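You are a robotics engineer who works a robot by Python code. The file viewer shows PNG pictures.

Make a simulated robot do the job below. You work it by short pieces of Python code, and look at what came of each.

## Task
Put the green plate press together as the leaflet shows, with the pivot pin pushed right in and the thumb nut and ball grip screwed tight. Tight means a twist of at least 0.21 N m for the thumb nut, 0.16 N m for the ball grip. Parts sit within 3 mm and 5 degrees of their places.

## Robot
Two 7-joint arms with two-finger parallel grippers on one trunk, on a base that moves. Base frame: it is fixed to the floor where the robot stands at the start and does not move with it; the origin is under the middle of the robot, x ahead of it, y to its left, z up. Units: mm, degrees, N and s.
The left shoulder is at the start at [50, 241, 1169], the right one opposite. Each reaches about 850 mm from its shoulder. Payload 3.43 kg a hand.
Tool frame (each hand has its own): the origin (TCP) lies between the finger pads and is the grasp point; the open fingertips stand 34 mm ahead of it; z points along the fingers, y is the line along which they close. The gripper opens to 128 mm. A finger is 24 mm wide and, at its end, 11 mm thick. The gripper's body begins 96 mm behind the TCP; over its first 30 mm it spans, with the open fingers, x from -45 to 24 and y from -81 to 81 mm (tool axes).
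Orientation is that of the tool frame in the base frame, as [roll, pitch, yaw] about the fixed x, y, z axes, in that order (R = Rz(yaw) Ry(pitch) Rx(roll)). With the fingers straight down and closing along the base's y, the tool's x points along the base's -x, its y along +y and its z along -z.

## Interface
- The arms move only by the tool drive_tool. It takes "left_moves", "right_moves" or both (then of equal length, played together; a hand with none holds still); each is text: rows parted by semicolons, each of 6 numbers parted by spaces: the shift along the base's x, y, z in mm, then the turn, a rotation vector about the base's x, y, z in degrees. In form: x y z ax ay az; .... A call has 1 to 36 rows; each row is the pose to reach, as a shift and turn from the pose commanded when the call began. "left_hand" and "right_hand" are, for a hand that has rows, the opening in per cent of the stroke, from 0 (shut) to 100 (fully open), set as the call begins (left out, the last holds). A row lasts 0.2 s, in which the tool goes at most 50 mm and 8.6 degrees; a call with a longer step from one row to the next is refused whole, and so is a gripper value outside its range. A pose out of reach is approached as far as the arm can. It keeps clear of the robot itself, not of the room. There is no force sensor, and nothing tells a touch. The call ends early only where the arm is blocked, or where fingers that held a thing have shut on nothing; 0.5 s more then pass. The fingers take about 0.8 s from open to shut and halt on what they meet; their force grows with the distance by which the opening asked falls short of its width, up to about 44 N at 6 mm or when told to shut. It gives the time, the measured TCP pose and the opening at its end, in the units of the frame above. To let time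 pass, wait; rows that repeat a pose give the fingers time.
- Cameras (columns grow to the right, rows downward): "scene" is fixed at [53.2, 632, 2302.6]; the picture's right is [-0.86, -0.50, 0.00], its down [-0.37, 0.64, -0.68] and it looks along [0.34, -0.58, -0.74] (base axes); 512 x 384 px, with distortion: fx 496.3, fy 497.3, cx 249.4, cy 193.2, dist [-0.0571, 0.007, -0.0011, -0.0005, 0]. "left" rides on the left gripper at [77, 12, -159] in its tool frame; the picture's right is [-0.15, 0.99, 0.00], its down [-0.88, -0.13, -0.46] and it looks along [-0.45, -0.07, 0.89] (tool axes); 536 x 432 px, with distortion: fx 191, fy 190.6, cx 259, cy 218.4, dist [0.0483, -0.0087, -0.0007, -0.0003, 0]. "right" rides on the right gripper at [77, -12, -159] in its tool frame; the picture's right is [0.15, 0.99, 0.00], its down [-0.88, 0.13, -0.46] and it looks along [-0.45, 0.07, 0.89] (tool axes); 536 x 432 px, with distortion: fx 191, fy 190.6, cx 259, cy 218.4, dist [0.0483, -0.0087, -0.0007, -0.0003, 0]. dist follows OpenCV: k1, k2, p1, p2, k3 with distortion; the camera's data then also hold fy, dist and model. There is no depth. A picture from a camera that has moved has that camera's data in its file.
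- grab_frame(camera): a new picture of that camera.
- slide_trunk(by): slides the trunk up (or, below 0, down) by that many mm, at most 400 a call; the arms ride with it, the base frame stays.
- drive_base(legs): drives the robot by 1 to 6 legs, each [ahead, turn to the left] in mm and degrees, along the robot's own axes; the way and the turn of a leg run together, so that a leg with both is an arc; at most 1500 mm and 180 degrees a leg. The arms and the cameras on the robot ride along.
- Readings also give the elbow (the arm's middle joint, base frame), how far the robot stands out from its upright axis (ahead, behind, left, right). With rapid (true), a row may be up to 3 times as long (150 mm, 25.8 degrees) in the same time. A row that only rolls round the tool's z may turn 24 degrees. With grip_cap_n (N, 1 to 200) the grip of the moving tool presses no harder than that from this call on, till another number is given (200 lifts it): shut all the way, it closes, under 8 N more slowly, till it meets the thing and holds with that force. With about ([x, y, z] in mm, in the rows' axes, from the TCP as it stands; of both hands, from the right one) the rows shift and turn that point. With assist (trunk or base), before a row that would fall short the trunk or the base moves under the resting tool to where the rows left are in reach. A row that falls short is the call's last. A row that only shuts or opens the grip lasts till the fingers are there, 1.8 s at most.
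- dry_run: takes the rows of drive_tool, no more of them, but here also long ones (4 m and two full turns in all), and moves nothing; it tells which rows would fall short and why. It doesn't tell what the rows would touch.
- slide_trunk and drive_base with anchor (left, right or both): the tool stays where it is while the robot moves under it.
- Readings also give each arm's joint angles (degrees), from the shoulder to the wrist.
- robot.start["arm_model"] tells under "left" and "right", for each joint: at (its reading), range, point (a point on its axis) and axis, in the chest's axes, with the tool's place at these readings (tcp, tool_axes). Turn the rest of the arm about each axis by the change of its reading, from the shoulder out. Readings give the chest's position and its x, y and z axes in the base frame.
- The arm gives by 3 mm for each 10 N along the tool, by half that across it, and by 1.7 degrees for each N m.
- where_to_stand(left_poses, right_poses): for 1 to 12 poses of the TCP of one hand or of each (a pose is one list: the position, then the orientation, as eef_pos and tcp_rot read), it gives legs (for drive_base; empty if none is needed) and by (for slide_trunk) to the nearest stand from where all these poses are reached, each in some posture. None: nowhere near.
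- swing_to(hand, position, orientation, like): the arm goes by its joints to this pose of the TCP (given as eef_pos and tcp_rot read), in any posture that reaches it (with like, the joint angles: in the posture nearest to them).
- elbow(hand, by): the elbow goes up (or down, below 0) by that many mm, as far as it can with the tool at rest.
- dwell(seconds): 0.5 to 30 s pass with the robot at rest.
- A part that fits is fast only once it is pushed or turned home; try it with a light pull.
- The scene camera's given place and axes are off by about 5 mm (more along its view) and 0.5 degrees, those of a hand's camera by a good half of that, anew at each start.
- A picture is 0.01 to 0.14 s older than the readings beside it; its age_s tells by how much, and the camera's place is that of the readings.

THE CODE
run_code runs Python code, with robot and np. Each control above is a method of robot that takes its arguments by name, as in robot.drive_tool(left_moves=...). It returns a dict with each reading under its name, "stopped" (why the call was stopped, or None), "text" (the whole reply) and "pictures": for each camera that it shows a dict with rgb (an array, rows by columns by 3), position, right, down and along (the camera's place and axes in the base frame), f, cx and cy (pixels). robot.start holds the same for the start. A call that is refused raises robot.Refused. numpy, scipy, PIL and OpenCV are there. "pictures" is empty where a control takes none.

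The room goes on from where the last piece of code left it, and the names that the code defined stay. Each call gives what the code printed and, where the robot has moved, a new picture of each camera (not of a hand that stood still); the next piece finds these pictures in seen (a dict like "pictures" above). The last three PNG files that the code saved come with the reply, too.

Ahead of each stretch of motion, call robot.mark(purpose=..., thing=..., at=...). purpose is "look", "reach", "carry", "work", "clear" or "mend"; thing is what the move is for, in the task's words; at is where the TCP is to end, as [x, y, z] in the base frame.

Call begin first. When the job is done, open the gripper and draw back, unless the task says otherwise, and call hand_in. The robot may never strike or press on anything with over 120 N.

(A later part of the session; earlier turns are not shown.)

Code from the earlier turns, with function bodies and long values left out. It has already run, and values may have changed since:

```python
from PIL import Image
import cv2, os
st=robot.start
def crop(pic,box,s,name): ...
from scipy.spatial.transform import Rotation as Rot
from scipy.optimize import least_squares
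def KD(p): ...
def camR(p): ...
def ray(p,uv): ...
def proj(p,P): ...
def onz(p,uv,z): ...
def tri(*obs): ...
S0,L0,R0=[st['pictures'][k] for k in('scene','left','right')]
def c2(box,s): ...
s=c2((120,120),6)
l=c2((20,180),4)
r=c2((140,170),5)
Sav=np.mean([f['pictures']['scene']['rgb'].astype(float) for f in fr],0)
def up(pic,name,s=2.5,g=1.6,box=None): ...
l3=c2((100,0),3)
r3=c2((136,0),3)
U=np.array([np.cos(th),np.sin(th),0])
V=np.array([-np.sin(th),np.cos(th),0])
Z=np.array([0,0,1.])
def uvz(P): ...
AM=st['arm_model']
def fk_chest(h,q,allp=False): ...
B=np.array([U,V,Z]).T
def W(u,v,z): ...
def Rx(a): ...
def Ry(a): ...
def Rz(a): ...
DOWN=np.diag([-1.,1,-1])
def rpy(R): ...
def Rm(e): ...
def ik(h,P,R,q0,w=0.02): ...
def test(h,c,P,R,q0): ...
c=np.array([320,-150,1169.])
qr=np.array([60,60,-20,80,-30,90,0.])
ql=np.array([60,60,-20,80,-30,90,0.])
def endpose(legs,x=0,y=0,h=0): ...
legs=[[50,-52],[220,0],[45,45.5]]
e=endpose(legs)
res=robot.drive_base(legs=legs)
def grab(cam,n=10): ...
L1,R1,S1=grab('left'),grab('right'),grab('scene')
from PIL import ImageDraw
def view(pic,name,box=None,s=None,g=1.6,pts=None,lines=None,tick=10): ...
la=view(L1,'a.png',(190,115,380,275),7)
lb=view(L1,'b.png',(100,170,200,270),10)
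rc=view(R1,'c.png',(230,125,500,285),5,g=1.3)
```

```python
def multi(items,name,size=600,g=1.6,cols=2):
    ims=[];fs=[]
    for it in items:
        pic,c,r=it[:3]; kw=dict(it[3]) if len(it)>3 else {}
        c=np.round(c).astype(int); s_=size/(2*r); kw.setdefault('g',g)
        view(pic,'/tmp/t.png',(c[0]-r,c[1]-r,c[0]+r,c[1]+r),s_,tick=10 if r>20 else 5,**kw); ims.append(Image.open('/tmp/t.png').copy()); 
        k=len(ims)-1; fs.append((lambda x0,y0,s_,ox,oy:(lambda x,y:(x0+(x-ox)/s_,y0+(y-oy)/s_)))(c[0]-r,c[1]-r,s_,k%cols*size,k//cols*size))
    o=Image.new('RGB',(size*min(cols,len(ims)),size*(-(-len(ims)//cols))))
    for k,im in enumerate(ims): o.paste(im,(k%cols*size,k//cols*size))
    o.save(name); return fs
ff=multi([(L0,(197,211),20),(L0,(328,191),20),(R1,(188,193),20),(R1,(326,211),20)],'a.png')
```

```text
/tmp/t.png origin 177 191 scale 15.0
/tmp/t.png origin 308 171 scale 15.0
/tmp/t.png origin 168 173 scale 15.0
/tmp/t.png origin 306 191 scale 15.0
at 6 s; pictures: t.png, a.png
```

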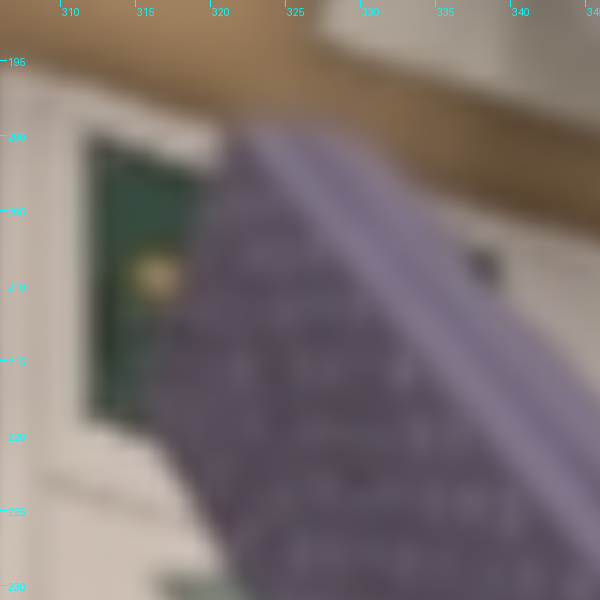

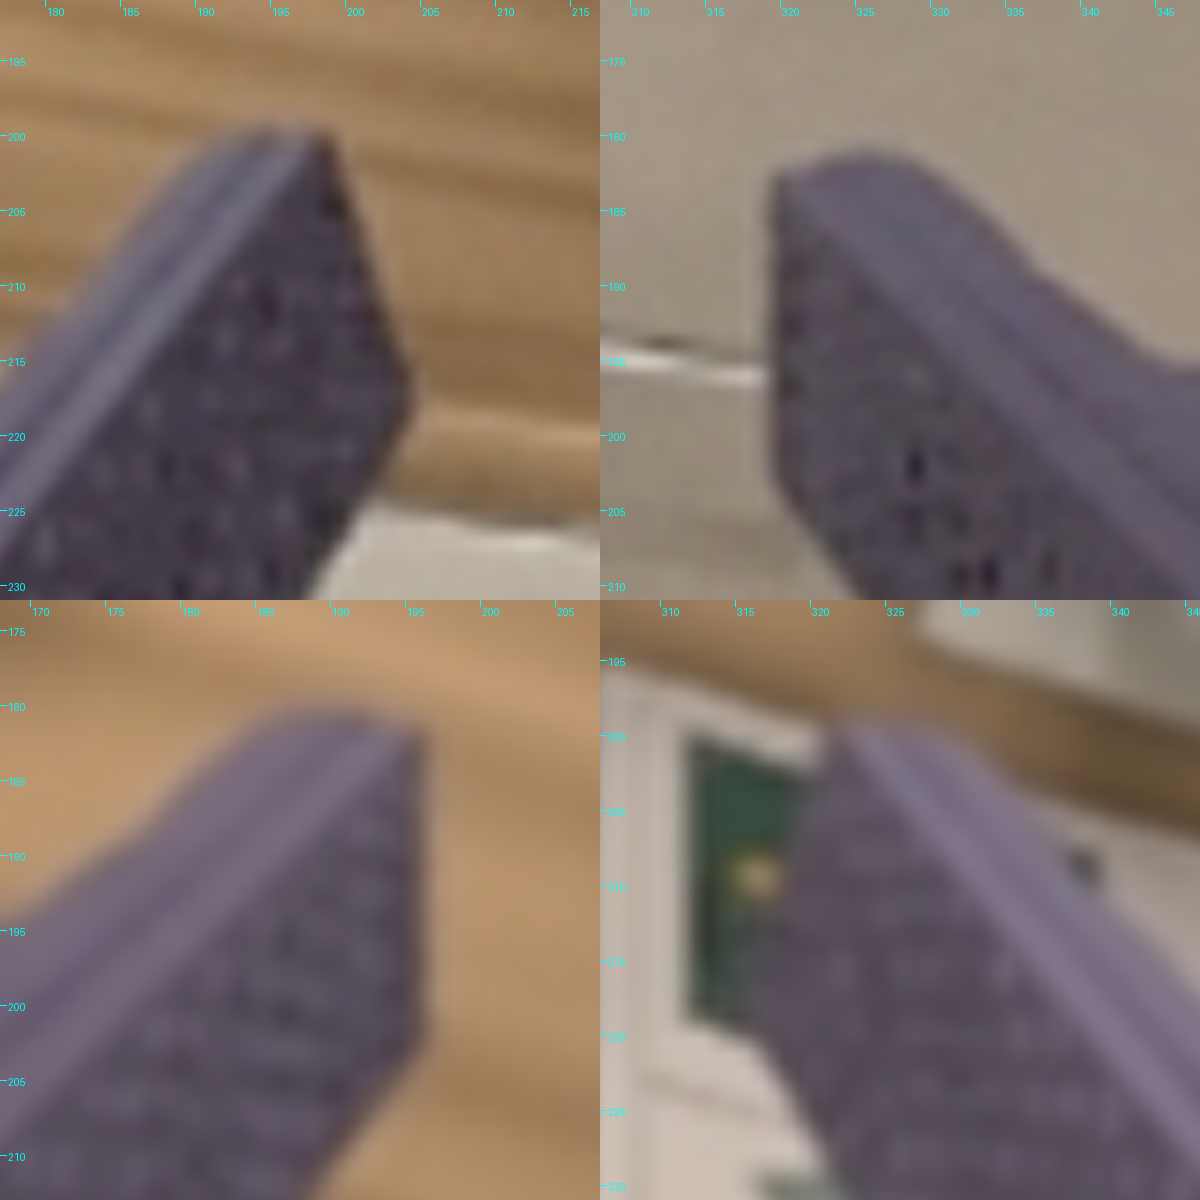

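```python
import io
_view_src=view
def multi(items,name,size=600,g=1.6,cols=2):
    ims=[];fs=[]
    import contextlib
    for it in items:
        pic,c,r=it[:3]; kw=dict(it[3]) if len(it)>3 else {}
        c=np.round(np.ravel(c)).astype(int); s_=size/(2*r); kw.setdefault('g',g)
        with contextlib.redirect_stdout(io.StringIO()):
            view(pic,'/tmp/t.bmp',(c[0]-r,c[1]-r,c[0]+r,c[1]+r),s_,tick=10 if r>20 else 5,**kw)
        ims.append(Image.open('/tmp/t.bmp').copy()); 
        k=len(ims)-1; fs.append((lambda x0,y0,s_,ox,oy:(lambda x,y:(x0+(x-ox)/s_,y0+(y-oy)/s_)))(c[0]-r,c[1]-r,s_,k%cols*size,k//cols*size))
    o=Image.new('RGB',(size*min(cols,len(ims)),size*(-(-len(ims)//cols))))
    for k,im in enumerate(ims): o.paste(im,(k%cols*size,k//cols*size))
    o.save(name); return fs
for p in (L0,R0,S0): p['res']={k:v for k,v in st.items() if k!='pictures'}
for p,h in((L0,'left'),(L1,'left'),(R0,'right'),(R1,'right')):
    r_=p['res'];P=np.array(r_[h+'_eef_pos']);R=Rm(r_[h+'_tcp_rot'])
    Pc,Rc=fk_chest(h,r_[h+'_joint angles']); A=np.array(r_['chest axes']).T
    print(h,R.T@(p['position']-P),np.round(rpy(R.T@camR(p)),2),'fk-read',A@Pc+r_['chest position']-P, np.degrees(Rot.from_matrix(A@Rc@R.T).as_rotvec()))
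    print(proj(p,[P+R@np.array(t) for t in[(12,-64,34),(-12,-64,34),(12,64,34),(-12,64,34)]]).ravel())
FL=[ff[0](330,122),ff[0](420,402),ff[1](773,170),ff[1](771,478)]
FR=[ff[2](428,722),ff[2](430,1040),ff[3](830,717),ff[3](738,1003)]
print(np.ravel(FL),np.ravel(FR))
```

```text
left [  76.    11.2 -160.1] [-27.22  -0.05  98.33] fk-read [-0.42  1.25  0.07] [ 0.01 -0.05  0.01]
[198.58 197.24 204.75 216.91 318.85 180.38 318.85 201.78]
left [  75.97   10.42 -159.52] [-27.12   0.06  98.47] fk-read [ 1.26 -1.52  0.03] [0.08 0.02 0.03]
[198.97 197.81 205.18 217.52 319.54 180.55 319.56 202.  ]
right [  77.6  -10.9 -158.3] [-27.16   0.06  81.64] fk-read [-1.54  0.51 -0.01] [-0.05  0.11 -0.01]
[198.24 182.48 198.27 203.88 319.04 199.42 312.86 219.06]
right [  77.73  -10.09 -160.62] [-27.02  -0.01  81.56] fk-read [0.16 1.24 0.2 ] [-0.09  0.01  0.03]
[198.26 182.24 198.24 203.43 317.78 199.23 311.71 218.7 ]
[199.   199.13 205.   217.8  319.53 182.33 319.4  202.87] [196.53 181.13 196.67 202.33 321.33 198.8  315.2  217.87]
at 6 s; pictures: none, as the robot has not moved
```

```python
IM={};OB={}
READS=[L0['res'],L1['res']]
def reg(n,p,cam):
    p['cam']=cam; p['raw']={k:np.array(p[k]) for k in('position','right','down','along')}; p['name']=n; IM[n]=p; return p
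for n,p,c_ in(('L0',L0,'left'),('L1',L1,'left'),('R0',R0,'right'),('R1',R1,'right'),('S0',S0,'scene'),('S1',S1,'scene')): reg(n,p,c_)
S0['rgb']=Sav
NOM={'left':(np.array([77,11.6,-159.3]),Rm([-27.13,0,98.4])),'right':(np.array([77,-11.6,-159.3]),Rm([-27.13,0,81.6]))}
HE={'left':np.zeros(6),'right':np.zeros(6),'scene':np.zeros(6)}
def rv(v): return Rot.from_rotvec(np.radians(v)).as_matrix()
def chest_est(r_):
    xy=np.array(r_['robot x, y, heading'])
    same=[q for q in READS if np.abs(np.array(q['robot x, y, heading'])-xy)[:2].max()<5 and abs(q['robot x, y, heading'][2]-xy[2])<.6] or [r_]
    c=np.mean([q['chest position'] for q in same],0); c[:2]=(c[:2]+np.mean([q['robot x, y, heading'][:2] for q in same],0))/2
    sz=[q['chest position'][2] for q in READS if q['trunk travel left (down, up)']==r_['trunk travel left (down, up)']] or [r_['chest position'][2]]
    c[2]=np.mean(sz)
    hd=np.mean([np.degrees(np.arctan2(q['chest axes'][0][1],q['chest axes'][0][0])) for q in same]+[q['robot x, y, heading'][2] for q in same])
    return c,Rz(hd)
def fuse(r_,h,raw=None):
    Ps=[np.array(r_[h+'_eef_pos'])];Rs=[Rm(r_[h+'_tcp_rot'])]
    c,A=chest_est(r_); Pc,Rc=fk_chest(h,r_[h+'_joint angles']); Ps.append(A@Pc+c); Rs.append(A@Rc)
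    if raw is not None: Rs.append(camR(raw)@NOM[h][1].T)
    R=Rot.from_matrix(Rs).mean().as_matrix()
    if raw is not None: Ps.append(raw['position']-R@NOM[h][0])
    return np.mean(Ps,0),R,np.array(Ps)
def setcam(p,he=None,d=None):
    h=p['cam']; he=HE[h] if he is None else he
    if h=='scene': pos=p['raw']['position']+he[:3]; Rc=rv(he[3:])@camR(p['raw'])
    else:
        d=p.get('d',np.zeros(6)) if d is None else d
        P=p['P0']+d[:3]; R=rv(d[3:])@p['R0']; p['P'],p['R']=P,R
        pos=P+R@(NOM[h][0]+he[:3]); Rc=R@rv(he[3:])@NOM[h][1]
    p['position']=pos; p['right'],p['down'],p['along']=Rc.T; p['Rc']=Rc
def pj(p,Q):
    x=Q[...,0]/Q[...,2];y=Q[...,1]/Q[...,2];k1,k2,p1,p2,_=p['dist'];r2=x*x+y*y;k=1+k1*r2+k2*r2*r2
    return np.stack([p['f']*(x*k+2*p1*x*y+p2*(r2+2*x*x))+p['cx'],p['fy']*(y*k+p1*(r2+2*y*y)+2*p2*x*y)+p['cy']],-1)
def pw(p,X): return pj(p,(np.asarray(X,float)-p['position'])@p['Rc'])
def ob(im,**kw):
    for k,v in kw.items(): OB.setdefault(k,{})[im]=np.array(v,float)
FOB=[('left',128,FL),('right',128,FR)]
PT={}; FG=np.array([11.7,0,34.])
def BA(verbose=True):
    global FG
    for p in IM.values():
        if p['cam']!='scene': p['P0'],p['R0'],_=fuse(p['res'],p['cam'],p['raw'])
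        setcam(p)
    pts=[k for k in OB if len(OB[k])>1]
    used=[n for n in IM if any(n in OB[k] for k in pts)]; ims=[n for n in used if IM[n]['cam']!='scene']
    X0=np.array([tri(*[(IM[n],uv) for n,uv in OB[k].items()])[0] for k in pts])
    idx={n:[i for i,k in enumerate(pts) if n in OB[k]] for n in used}; uvs={n:np.array([OB[pts[i]][n] for i in idx[n]]) for n in used}
    def unpack(x): return {'left':x[:6],'right':x[6:12],'scene':x[12:18]},x[18:21],dict(zip(ims,x[21:21+6*len(ims)].reshape(-1,6))),x[21+6*len(ims):].reshape(-1,3)
    def f(x):
        he,fg,ds,X=unpack(x); r=[he['left']/[2,2,2.5,.25,.25,.25],he['right']/[2,2,2.5,.25,.25,.25],he['scene']/[5,5,6,.4,.4,.4],(fg-[11.7,0,34])/[.5,.3,.5]]
        for n in ims: r.append(ds[n]/[.45,.45,.45,.04,.04,.04])
        for n in used:
            p=IM[n]; setcam(p,he[p['cam']],ds.get(n)); r.append(((pw(p,X[idx[n]])-uvs[n])/.3).ravel())
        for h,w_,uv in FOB:
            T=np.array([(fg[0],-w_/2-fg[1],fg[2]),(-fg[0],-w_/2-fg[1],fg[2]),(fg[0],w_/2+fg[1],fg[2]),(-fg[0],w_/2+fg[1],fg[2])])
            r.append(np.nan_to_num((pj(L0,(T-NOM[h][0]-he[h][:3])@(rv(he[h][3:])@NOM[h][1]))-np.array(uv))/.3).ravel())
        return np.concatenate(r)
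    x0=np.r_[HE['left'],HE['right'],HE['scene'],FG,np.concatenate([IM[n].get('d',np.zeros(6)) for n in ims]),X0.ravel()]
    s_=least_squares(f,x0,loss='soft_l1',f_scale=2,max_nfev=30); he,FG,ds,X=unpack(s_.x)
    C=np.sqrt(np.diag(np.linalg.inv(s_.jac.T@s_.jac))); sh,_,_,sX=unpack(C)
    HE.update({k:v.copy() for k,v in he.items()})
    for n in ims: IM[n]['d']=ds[n].copy()
    for p in IM.values(): setcam(p)
    for h in HE: print(h,HE[h],'+-',sh[h])
    print('FG',FG)
    for i,k in enumerate(pts):
        PT[k]=X[i].copy()
        if verbose is True or (verbose and k in verbose): print(k,uvz(X[i]),sX[i].round(1),{n:round(float(np.linalg.norm(pw(IM[n],X[i])-uv)),1) for n,uv in OB[k].items()})
ob('S0',ball=s(483,1012),die=s(635,885),guide=s(903,287),matNL=s(467,1150),benchNL=(196.5,323),screwA=s(891,503),dowel=s(944,373),pinTop=s(346,917),ramTop=s(795,500),matFL=s(283,970))
ob('L0',ball=l(927,272),die=l(772,259),guide=l(153,495),matNL=l(1003,213),matNR=l(467,153),screwA=l(365,318),dowel=l(237,362),benchNL=l(1036,173))
ob('R0',die=r(843,361),matNR=r(545,142),matFR=r(448,350),screwA=r(309,305),ramTop=r(503,460),nut=r(738,303),fBig=r(637,280))
ob('L1',ball=la(1071,268),die=la(711,287),guide=lb(257,597),matNL=la(1229,122),matNR=la(53,100),screwA=lb(697,224),dowel=lb(357,393),nut=la(486,252),fBig=la(321,290),fSmall=la(319,186),pinTop=la(1149,523),ramTop=la(93,578),benchNL=la(1303,54),studTop=lb(284,313),springTop=la(875,354),baseA=lb(746,183),baseB=lb(204,172),fC1=la(370,155),fC2=la(375,333),fW1=la(195,166),fW2=la(208,346))
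ob('R1',ball=rc(1204,345),die=rc(991,291),guide=rc(288,438),matNL=rc(1303,287),matNR=rc(635,46),matFR=rc(486,340),matFL=rc(1076,528),screwA=rc(340,293),dowel=rc(130,334),screwB=rc(61,474),nut=rc(862,230),fBig=rc(736,218),fSmall=rc(773,155),pinTop=rc(1209,516),ramTop=rc(702,389),studTop=rc(149,285),springTop=rc(1081,363),baseA=rc(364,281),baseB=rc(123,203),fC1=rc(815,147),fC2=rc(746,255),fW1=rc(714,119),fW2=rc(655,226))
BA()
```

```text
left [ 0.46 -0.73 -0.51  0.05 -0.06 -0.08] +- [0.67 0.56 1.06 0.13 0.16 0.08]
right [-2.57  0.61  5.75 -0.08 -0.06 -0.02] +- [0.61 0.49 1.06 0.11 0.14 0.08]
scene [ 0.8   2.69 -4.41  0.17 -0.3  -0.35] +- [4.4  3.89 5.22 0.15 0.18 0.12]
FG [11.48  0.22 33.84]
ball [624.8 122.6 882.3] [1.2 1.  1.7] {'S0': 0.3, 'L0': 0.1, 'L1': 0.2, 'R1': 0.1}
die [629.6   3.1 876.8] [1.1 0.9 1.6] {'S0': 0.3, 'L0': 0.1, 'R0': 0.2, 'L1': 0.4, 'R1': 0.3}
guide [ 759.3 -358.4 1008.2] [1.  0.8 1.6] {'S0': 0.1, 'L0': 0.3, 'L1': 0.2, 'R1': 0.1}
matNL [582.8 177.2 854.7] [1.3 1.1 1.8] {'S0': 0.3, 'L0': 0.0, 'L1': 0.2, 'R1': 0.8}
benchNL [560.8 202.7 837.5] [1.6 1.2 2.5] {'S0': 0.2, 'L0': 2.0, 'L1': 1.1}
screwA [ 727.  -318.9  865.8] [1.2 0.9 1.9] {'S0': 0.4, 'L0': 0.3, 'R0': 0.2, 'L1': 0.2, 'R1': 0.4}
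dowel [ 779.3 -424.1  868.9] [1.4 1.2 2.2] {'S0': 0.2, 'L0': 0.5, 'L1': 1.2, 'R1': 0.4}
pinTop [701.7 149.  922.8] [1.3 1.2 1.9] {'S0': 0.6, 'L1': 0.2, 'R1': 0.1}
ramTop [ 693.  -191.9  993.2] [0.9 0.7 1.4] {'S0': 1.0, 'R0': 0.4, 'L1': 0.2, 'R1': 0.3}
matFL [743.8 173.6 853.8] [1.6 1.4 2.1] {'S0': 0.3, 'R1': 0.3}
matNR [ 572.8 -222.9  854.6] [1.1 0.9 1.7] {'L0': 0.5, 'R0': 0.4, 'L1': 0.3, 'R1': 0.6}
matFR [ 730.6 -227.6  858.7] [1.6 1.1 2.7] {'R0': 0.0, 'R1': 0.0}
nut [619.2 -75.9 872.4] [1.1 1.  1.8] {'R0': 0.1, 'L1': 0.2, 'R1': 0.2}
fBig [ 632.2 -135.7  864.4] [1.2 1.  1.9] {'R0': 0.6, 'L1': 0.3, 'R1': 0.2}
fSmall [ 598.7 -133.9  861.6] [1.1 1.  2. ] {'L1': 0.1, 'R1': 0.1}
studTop [ 746.2 -423.6  883.5] [1.3 1.  2.3] {'L1': 0.1, 'R1': 0.1}
springTop [649.5  57.  894.3] [1.2 1.3 2.1] {'L1': 0.1, 'R1': 0.1}
baseA [ 717.8 -307.4  858.2] [1.3 1.  2.2] {'L1': 0.1, 'R1': 0.1}
baseB [ 714.3 -447.5  861.2] [1.2 1.1 2.4] {'L1': 0.1, 'R1': 0.1}
fC1 [ 589.3 -115.8  860.9] [1.1 1.  2. ] {'L1': 0.2, 'R1': 0.2}
fC2 [ 648.  -116.7  860.6] [1.2 1.  2. ] {'L1': 0.1, 'R1': 0.1}
fW1 [ 591.8 -175.   867. ] [1.1 0.9 1.9] {'L1': 0.1, 'R1': 0.1}
fW2 [ 648.7 -176.   870.9] [1.5 1.  2.2] {'L1': 0.9, 'R1': 1.0}
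at 6 s; pictures: none, as the robot has not moved
```

```python
from scipy.spatial.transform import Slerp
from scipy.interpolate import PchipInterpolator
CMD={'left':[L1['P'].copy(),L1['R'].copy()],'right':[R1['P'].copy(),R1['R'].copy()]}
def path(h,wps,n=None,v=42,w=7.5,ease=True,lin=False):
    Ps=[CMD[h][0]]+[np.array(p,float) for p,_ in wps]; Rs=[CMD[h][1]]
    for _,R in wps: Rs.append(Rs[-1] if R is None else R)
    t=[0]
    for i in range(1,len(Ps)):
        t.append(t[-1]+max(np.linalg.norm(Ps[i]-Ps[i-1])/v,np.degrees(Rot.from_matrix(Rs[i]@Rs[i-1].T).magnitude())/w,1e-3))
    t=np.array(t); n0=int(np.ceil(t[-1]))+(1 if ease else 0); n=max(n or 0,n0)
    st_=np.ones(n)
    if ease and n>2: st_[0]=st_[-1]=.5
    ts=np.minimum(np.cumsum(st_)/st_.sum()*t[-1],t[-1])
    P=np.array([np.interp(ts,t,np.array(Ps)[:,k]) for k in range(3)]).T if lin else PchipInterpolator(t,np.array(Ps))(ts)
    return list(zip(P,Slerp(t,Rot.from_matrix(Rs))(ts).as_matrix()))
def rows(h,poses):
    P0,R0_=CMD[h]; out=[];prev=np.zeros(3)
    for P,R in poses:
        a=Rot.from_matrix(R@R0_.T).as_rotvec(); m=np.linalg.norm(a)
        if m>1e-6: a=min([a+k*2*np.pi*a/m for k in(-1,0,1)],key=lambda x:np.linalg.norm(x-prev))
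        prev=a; out.append(' '.join('%.3f'%x for x in np.r_[P-P0,np.degrees(a)]))
    return '; '.join(out)
def mk(left,right,**kw):
    d={h:w_ for h,w_ in(('left',left),('right',right)) if w_}
    n=max(len(path(h,w_,**kw)) for h,w_ in d.items()); kw['n']=n
    return {h:path(h,w_,**kw) for h,w_ in d.items()}
def dry(left=None,right=None,**kw):
    ps=mk(left,right,**kw); r_=robot.dry_run(**{h+'_moves':rows(h,p) for h,p in ps.items()}); print(r_['text']); return r_
def report(hs):
    for h in hs:
        P,R,_=fuse(res,h,res['pictures'].get(h))
        print(h,'at',uvz(P),'err',B.T@(P-CMD[h][0]),'rot',B.T@np.degrees(Rot.from_matrix(R@CMD[h][1].T).as_rotvec()),'w',res[h+'_width'],'q',res[h+'_joint angles'])
    print('stopped',res['stopped'],'trunk',res['trunk travel left (down, up)'],'base',res['robot x, y, heading'])
def play(ps,lh=None,rh=None,cap=None,**ex):
    global res
    a={h+'_moves':rows(h,p) for h,p in ps.items()}
    if lh is not None: a['left_hand']=lh/1.28
    if rh is not None: a['right_hand']=rh/1.28
    if cap is not None: a['grip_cap_n']=cap
    res=robot.drive_tool(**a,**ex); READS.append({k:v for k,v in res.items() if k!='pictures'})
    for h,p in ps.items(): CMD[h]=[p[-1][0].copy(),p[-1][1].copy()]
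    if res['stopped']: print('!!',res['text'])
    report(ps); return res
def go(left=None,right=None,lh=None,rh=None,cap=None,**kw): return play(mk(left,right,**kw),lh,rh,cap)
def snap(n,cam): return reg(n,grab(cam),cam)
_snap=snap
def snap(n,cam):
    p=_snap(n,cam)
    if cam!='scene': p['P0'],p['R0'],_=fuse(p['res'],cam,p['raw'])
    setcam(p); globals()[n]=p; return p
X,e=tri((S0,s(647,108)),(S1,s(647,108))) if 0 else (None,None)
for z in(1100,1130,1160): print('leaflet top',uvz(onz(S0,s(647,108),z)),uvz(onz(S0,s(66,468),z)))
print('leaflet bottom',uvz(onz(S0,s(300,915),852)),uvz(onz(R1,rc(378,353),852)))
wl=[(W(690,-60,1190),B@Ry(-35)@DOWN)]; wr=[(W(665,-372,1015),B@Ry(-18)@DOWN)]
dry(wl,wr)
```

```text
leaflet top [ 915.1 -293.7 1100. ] [ 930.7  130.5 1100. ]
leaflet top [ 889.5 -270.7 1130. ] [ 904.7  143.  1130. ]
leaflet top [ 863.9 -247.6 1160. ] [ 878.8  155.5 1160. ]
leaflet bottom [765.6 142.4 852. ] [ 756.8 -281.   852. ]
every row is in reach
at 6 s; pictures: scene
```

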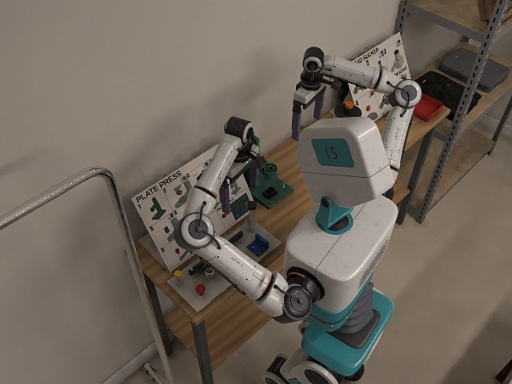

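```python
robot.mark(purpose='look',thing='leaflet and plate press',at=W(665,-372,1015).round().tolist())
go(wl,wr)
snap('L2','left');snap('R2','right')
ra=view(R2,'a.png',(185,130,345,280),8,g=1.4); la=view(L2,'b.png',(130,60,380,275),6)
```

```text
left at [ 690.3  -60.5 1190.1] err [ 0.33 -0.48  0.1 ] rot [ 0.14  0.2  -0.19] w 128.0 q [127.9, 24.0, -87.0, 110.5, -85.3, 88.4, -100.2]
right at [ 666.4 -371.6 1014.7] err [ 1.44  0.42 -0.27] rot [ 0.24  0.05 -0.14] w 128.0 q [-15.1, 128.8, 22.4, 138.2, -80.0, 58.0, -108.0]
stopped None trunk [-340.0, 61.0] base [220.2, -216.7, -6.3]
a.png origin 185 130 scale 8
b.png origin 130 60 scale 6
at 8 s; pictures: scene, right, left, a.png, b.png
```

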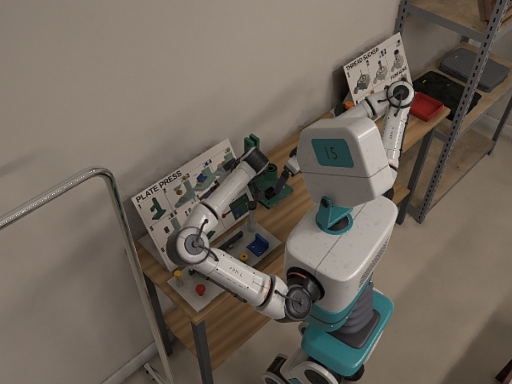

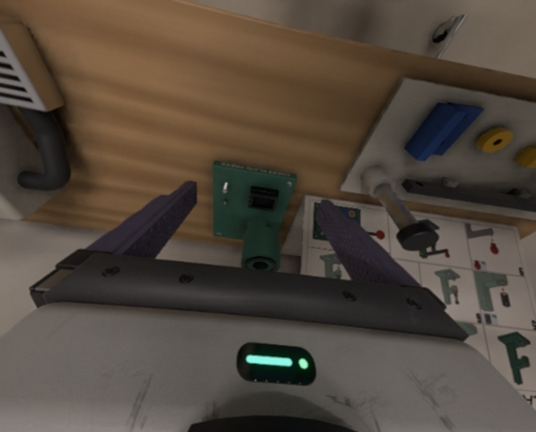

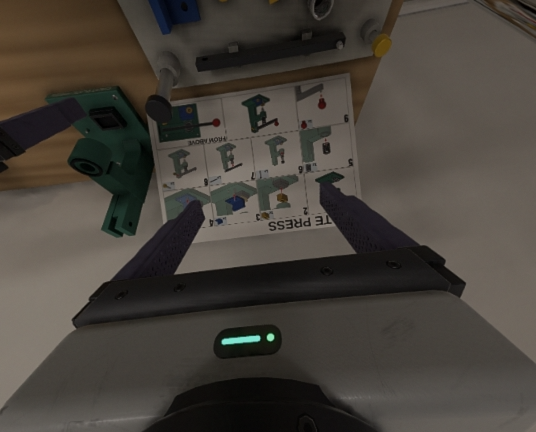

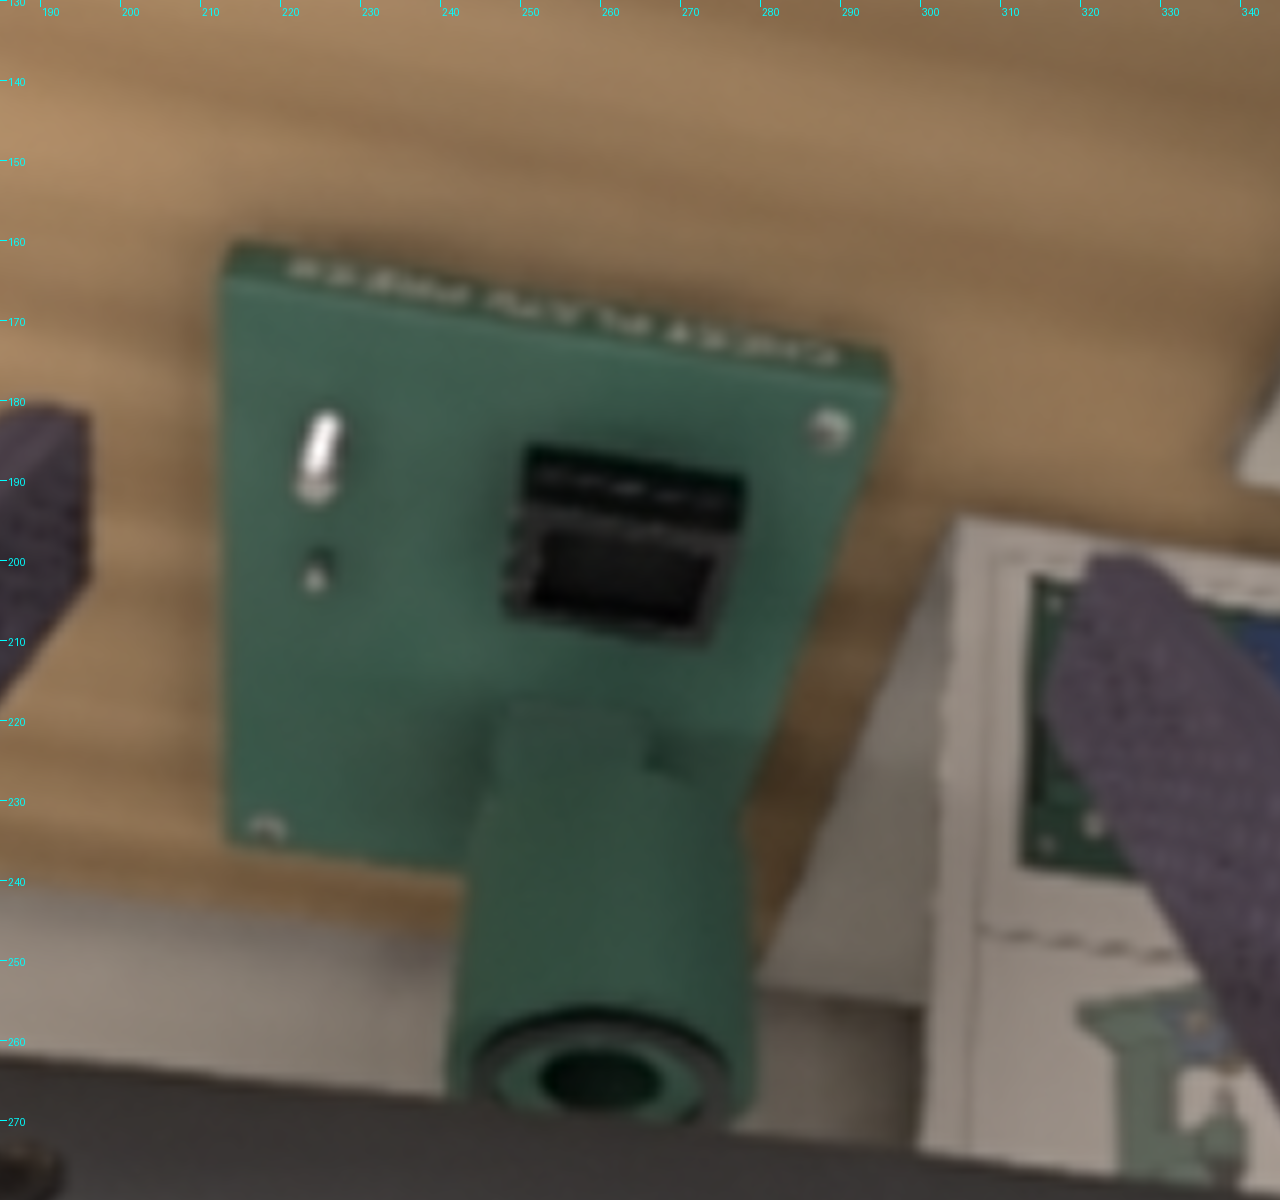

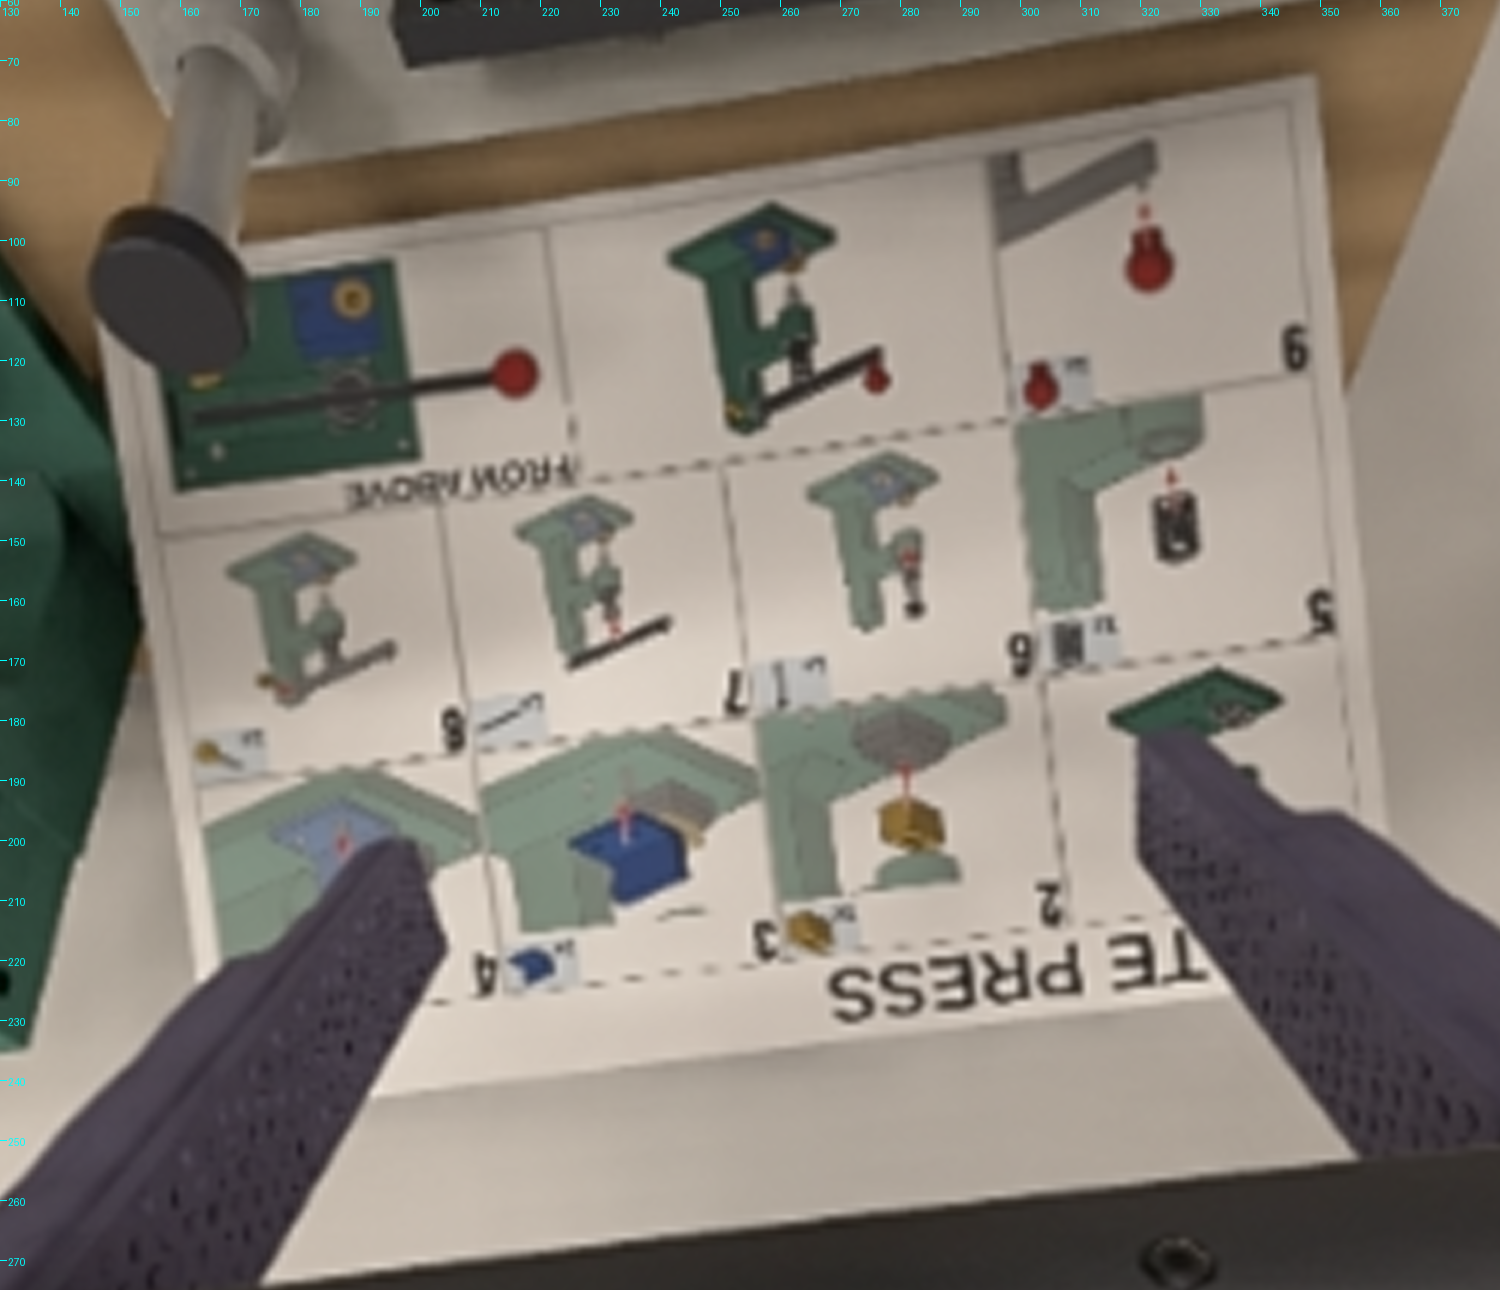

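```python
lb=view(L2,'a.png',(55,75,165,245),8,g=2.2); lc=view(L2,'b.png',(140,0,400,130),6); rb=view(R2,'c.png',(330,65,536,260),6,g=1.4)
```

```text
a.png origin 55 75 scale 8
b.png origin 140 0 scale 6
c.png origin 330 65 scale 6
at 8 s; pictures: a.png, b.png, c.png
```

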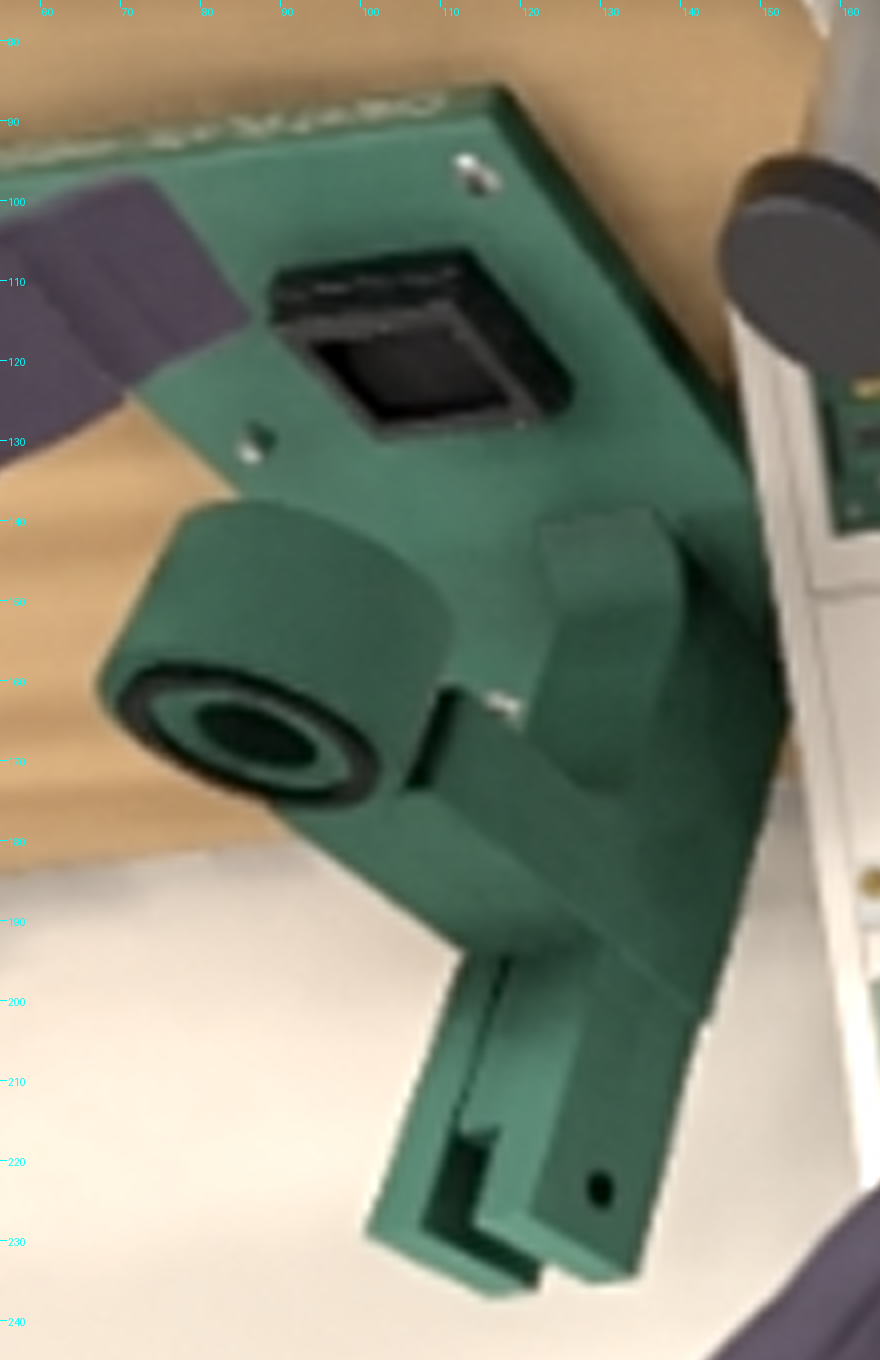

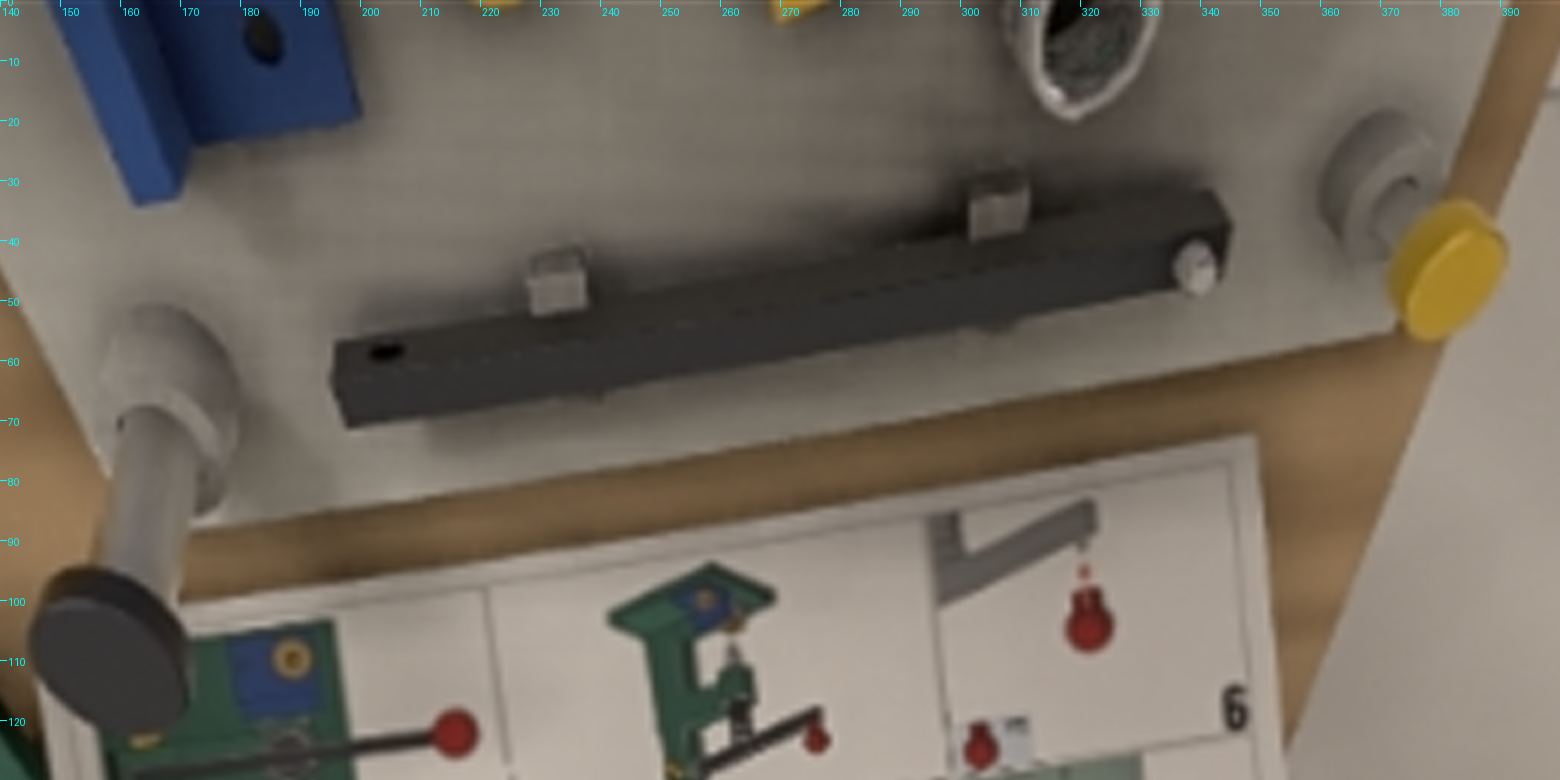

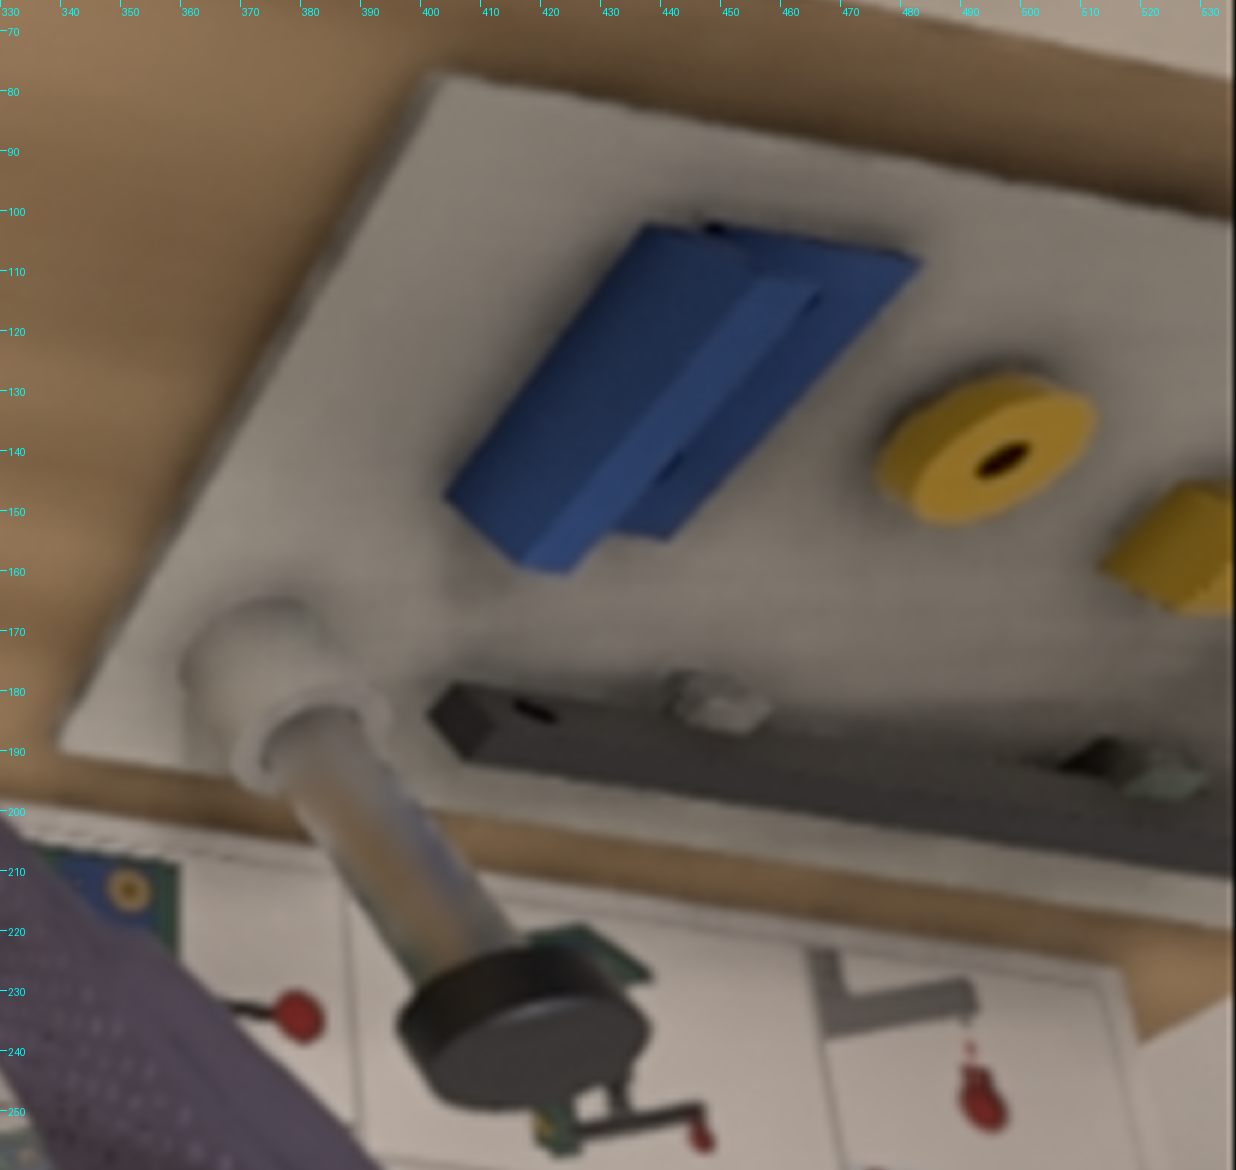

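```python
for k in('benchNL','fW1','fW2','dowel','baseA'): OB.pop(k)
l1a=lambda x,y:(190+x/7,115+y/7); l1b=lambda x,y:(100+x/10,170+y/10)
ob('L2',screwA=lb(475,175),guide=lb(249,735),dowel=lb(250,452),screwB=lb(506,707),pFR=lb(307,342),pFL=lb(440,334),pBL=lb(513,414),pBR=lb(381,423),baseA=lb(490,109),pivL=lb(600,1189),fkFR=lb(367,1236),fkFL=lb(524,1241),
 ramTop=lc(109,667),pinTop=lc(1451,283),fBig=lc(264,41),fC2=lc(361,123),wBR=lc(133,208),wBL=lc(179,201),levHole=lc(386,353),levStud=lc(1198,274),leafBL=lc(1255,434),levA=lc(331,380),levB=lc(347,429),lfBall=lc(456,732),lfNut=lc(292,659),lfBall2=lc(1089,628))
ob('R2',screwA=ra(828,432),guide=ra(601,1083),dowel=ra(316,578),screwB=ra(265,831),pFR=ra(544,530),pFL=ra(721,555),pBL=ra(695,625),pBR=ra(527,602),baseA=ra(893,388),baseB=ra(217,283),studTop=ra(316,489),
 ramTop=rb(534,1050),nut=rb(1003,460),fC1=rb(925,261),fC2=rb(668,540),wBR=rb(522,570),wBL=rb(570,575),wFR=rb(768,277),wFL=rb(821,283),matNR=rb(443,75),matFR=rb(59,750),levHole=rb(535,710),levA=rb(498,724),levB=rb(467,759),leafBL=rb(1120,970),lfBall=rb(299,1016),lfNut=rb(128,891),lfBall2=rb(984,1110))
ob('L1',pFR=l1b(468,327),pFL=l1b(608,330),pBL=l1b(624,397),pBR=l1b(487,394),wBR=l1a(208,346),wFR=l1a(195,166),levHole=l1a(350,455),levB=l1a(308,492),lfBall=l1a(326,717),lfNut=l1a(199,647),lfBall2=l1a(890,721),baseA=l1b(746,183))
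ob('S0',pivL=s(768,147),levStud=s(431,899),lfBall=s(623,575),leafBL=s(300,915))
BA()
```

```text
left [ 1.32 -0.31 -3.09  0.1  -0.05  0.01] +- [0.53 0.37 1.   0.08 0.12 0.06]
right [-1.87  0.5   3.75 -0.08 -0.07 -0.02] +- [0.47 0.41 1.02 0.09 0.11 0.07]
scene [ 2.29  1.49 -5.11  0.15 -0.32 -0.45] +- [4.46 3.96 5.18 0.15 0.17 0.12]
FG [11.59  0.85 33.53]
ball [624.2 121.7 885.7] [1.2 0.8 1.5] {'S0': 0.3, 'L0': 0.1, 'L1': 0.1, 'R1': 0.2}
die [628.8   2.4 880. ] [1.1 0.7 1.4] {'S0': 0.2, 'L0': 0.1, 'R0': 0.2, 'L1': 0.4, 'R1': 0.3}
guide [ 757.  -358.3 1011.7] [0.8 0.6 0.9] {'S0': 0.2, 'L0': 0.2, 'L1': 0.5, 'R1': 0.5, 'L2': 0.4, 'R2': 0.3}
matNL [582.3 176.3 858.2] [1.2 0.9 1.6] {'S0': 0.3, 'L0': 0.2, 'L1': 0.1, 'R1': 0.6}
screwA [ 725.8 -319.3  869.5] [1.  0.6 1.2] {'S0': 0.5, 'L0': 0.2, 'R0': 0.3, 'L1': 0.1, 'R1': 0.2, 'L2': 0.2, 'R2': 0.4}
pinTop [700.6 147.9 926.2] [1.2 0.9 1.5] {'S0': 0.7, 'L1': 0.0, 'R1': 0.1, 'L2': 0.2}
ramTop [ 691.6 -191.7  996.8] [0.8 0.5 0.9] {'S0': 1.1, 'R0': 0.4, 'L1': 0.1, 'R1': 0.6, 'L2': 0.1, 'R2': 0.2}
matFL [742.8 172.3 857.6] [1.5 1.2 1.7] {'S0': 0.2, 'R1': 0.2}
matNR [ 572.3 -223.4  857.3] [0.9 0.6 1.2] {'L0': 0.3, 'R0': 0.5, 'L1': 0.2, 'R1': 0.6, 'R2': 0.2}
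matFR [ 729.4 -227.6  862.1] [1.5 0.8 2. ] {'R0': 0.1, 'R1': 0.1, 'R2': 0.1}
nut [618.4 -76.3 875.7] [1.  0.8 1.3] {'R0': 0.0, 'L1': 0.2, 'R1': 0.2, 'R2': 0.0}
fBig [ 631.8 -135.1  866.3] [1.  0.6 1.5] {'R0': 0.8, 'L1': 0.2, 'R1': 0.4, 'L2': 0.3}
fSmall [ 598.  -134.1  864.8] [1.1 0.8 1.8] {'L1': 0.1, 'R1': 0.1}
studTop [ 745.  -423.3  887.8] [1.1 0.8 1.4] {'L1': 0.3, 'R1': 0.2, 'R2': 0.1}
springTop [648.8  56.4 897.6] [1.2 1.1 1.8] {'L1': 0.2, 'R1': 0.2}
baseB [ 713.2 -446.6  866.8] [1.  0.8 1.6] {'L1': 0.3, 'R1': 0.3, 'R2': 0.3}
fC1 [ 588.4 -116.   864.6] [1.  0.8 1.3] {'L1': 0.1, 'R1': 0.4, 'R2': 0.1}
fC2 [ 648.  -117.6  865.1] [1.  0.6 1.2] {'L1': 0.4, 'R1': 0.4, 'L2': 0.5, 'R2': 0.2}
screwB [ 879.4 -438.9  869.1] [1.3 1.  1.6] {'R1': 0.5, 'L2': 0.2, 'R2': 0.3}
dowel [ 778.1 -424.8  877.4] [1.1 1.  1.5] {'L2': 0.2, 'R2': 0.1}
pFR [ 747.1 -376.   888.2] [1.  0.8 1.3] {'L2': 0.4, 'R2': 0.1, 'L1': 0.3}
pFL [ 746.1 -339.   891.9] [1.  0.7 1.4] {'L2': 0.7, 'R2': 0.7, 'L1': 0.6}
pBL [ 768.5 -340.3  889.1] [1.  0.8 1.4] {'L2': 1.2, 'R2': 0.5, 'L1': 0.2}
pBR [ 769.  -377.3  887. ] [1.1 0.8 1.3] {'L2': 0.3, 'R2': 0.1, 'L1': 0.4}
baseA [ 715.6 -307.9  864.7] [1.  0.7 1.4] {'L2': 0.5, 'R2': 0.7, 'L1': 0.6}
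pivL [ 856.6 -340.4 1076.4] [2.6 3.8 2.6] {'L2': 0.1, 'S0': 0.2}
wBR [ 646.2 -171.9  896.5] [0.9 0.5 1.1] {'L2': 0.0, 'R2': 0.1, 'L1': 0.3}
wBL [ 646.5 -160.7  895.8] [0.9 0.6 1.1] {'L2': 0.1, 'R2': 0.2}
levHole [ 688.3 -126.7  879.1] [1.  0.6 1.2] {'L2': 0.1, 'R2': 0.1, 'L1': 0.1}
levStud [701.6  95.3 892.3] [1.8 1.  3. ] {'L2': 0.3, 'S0': 1.0}
leafBL [765.2 140.1 854.4] [1.4 0.9 1.5] {'L2': 0.2, 'R2': 0.2, 'S0': 0.2}
levA [ 688.  -141.8  888.8] [1.  0.6 1.1] {'L2': 0.1, 'R2': 0.1}
levB [ 699.1 -142.   889.2] [1.  0.6 1.2] {'L2': 0.3, 'R2': 0.4, 'L1': 0.1}
lfBall [ 784.9 -139.1  902.4] [1.1 0.6 1.2] {'L2': 0.2, 'R2': 0.1, 'L1': 0.2, 'S0': 0.0}
lfNut [ 767.5 -191.9  875.1] [1.1 0.7 1.2] {'L2': 0.2, 'R2': 0.1, 'L1': 0.1}
lfBall2 [789.2  79.7 900.9] [1.3 0.8 1.4] {'L2': 0.3, 'R2': 0.4, 'L1': 0.1}
wFR [ 589.2 -170.   895.9] [0.9 0.7 1.2] {'R2': 0.0, 'L1': 0.1}
at 8 s; pictures: none, as the robot has not moved
```

```python
from scipy.ndimage import map_coordinates, gaussian_filter1d
def seg(a,b,n=8,m=.15):
    a=np.array(a,float);b=np.array(b,float); return a+np.linspace(m,1-m,n)[:,None]*(b-a)
def circ(c,r,a0=0,a1=360,n=32,A=None):
    t=np.radians(np.linspace(a0,a1,n)); A=B if A is None else A
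    return np.array(c)+(np.c_[r*np.cos(t),r*np.sin(t),0*t])@A.T
def samp(p,xy):
    if 'spl' not in p:
        from scipy.ndimage import spline_filter
        p['spl']=[spline_filter(np.asarray(p['rgb'][...,c],float)) for c in range(3)]
    return np.stack([map_coordinates(p['spl'][c],[xy[...,1],xy[...,0]],order=3,prefilter=False,mode='nearest') for c in range(3)],-1)
def efit(model,x0,pics,rng=(2,1.3,1,1),prior=None,verbose=True):
    x=np.array(x0,float); x00=x.copy()
    for r_ in rng:
        data=[]
        for p in pics:
            for j,ln in enumerate(model(x,p)):
                q=pw(p,ln); t=np.gradient(q,axis=0); t/=np.linalg.norm(t,axis=1)[:,None]; nrm=np.c_[-t[:,1],t[:,0]]
                o=np.arange(-r_-.6,r_+.61,.1); I=samp(p,q[:,None,:]+o[None,:,None]*nrm[:,None,:])
                G=np.linalg.norm(gaussian_filter1d(np.gradient(I,axis=1),2.5,axis=1,mode='nearest'),axis=2)[:,6:-6]*10; o=o[6:-6]
                k=G.argmax(1); ok=(k>0)&(k<len(o)-1); gm=G.max(1)
                data.append((p,j,q+o[k][:,None]*nrm,nrm,ok*np.minimum(gm/8,1)*(gm>1.5)))
        def f(x):
            ms={p['name']:model(x,p) for p in pics}
            r=[w*np.sum((pw(p,ms[p['name']][j])-q)*nrm,1)/.3 for p,j,q,nrm,w in data]
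            r.append((x-x00)/(np.array(prior) if prior is not None else 20)); return np.concatenate(r)
        s_=least_squares(f,x,loss='soft_l1'); x=s_.x
    if verbose: print([p['name'] for p in pics],x.round(2),'+-',np.sqrt(np.diag(np.linalg.inv(s_.jac.T@s_.jac))).round(2),'rms',round(.3*np.sqrt(np.mean(s_.fun**2)),2))
    return x
def rect(c,a,b,yaw):  # corners FR,FL,BL,BR ; a along u, b along v
    A=B@Rz(yaw); return [W(*c)+A@np.array([i*a/2,j*b/2,0]) for i,j in((-1,-1),(-1,1),(1,1),(1,-1))]
def edges(cs,which=range(4),**k): return [seg(cs[i],cs[(i+1)%4],**k) for i in which]
def m_pocket(x,p):
    u,v,z,yaw,a,b,t,dep=x
    o=rect((u,v,z),a+2*t,b+2*t,yaw); i=rect((u,v,z),a,b,yaw); fl=rect((u,v,z-dep),a,b,yaw)
    return edges(o)+edges(i)+edges(fl,[2,3] if p['cam']=='left' else [2])
xp=efit(m_pocket,[757.5,-358.3,888.5,-1.3,22.5,37.5,5,10],[L1,L2,R2])
def m_die(x,p):
    u,v,z,yaw,a,b,sa,sb=x
    return edges(rect((u,v,z),a,b,yaw))+edges(rect((u,v,z),sa,sb,yaw))
xd=efit(m_die,[628.8,2.4,880,-10,21,36,8,20],[L1,R1,L0])
multi([(p,pw(p,W(*xp[:3])),25,dict(lines=m_pocket(xp,p),g=3)) for p in(L2,R2)]+[(p,pw(p,W(*xd[:3])),15,dict(lines=m_die(xd,p))) for p in(L1,R1)],'a.png')
```

```text
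['L1', 'L2', 'R2'] [ 758.02 -358.33  888.14   -1.69   22.61   36.4     5.14    6.84] +- [0.15 0.11 0.19 0.43 0.23 0.2  0.13 0.36] rms 0.22
['L1', 'R1', 'L0'] [628.89   1.56 881.97  10.53  21.92  35.82   6.43  19.52] +- [0.11 0.11 0.18 0.75 0.3  0.27 0.27 0.26] rms 0.19
at 8 s; pictures: a.png
```

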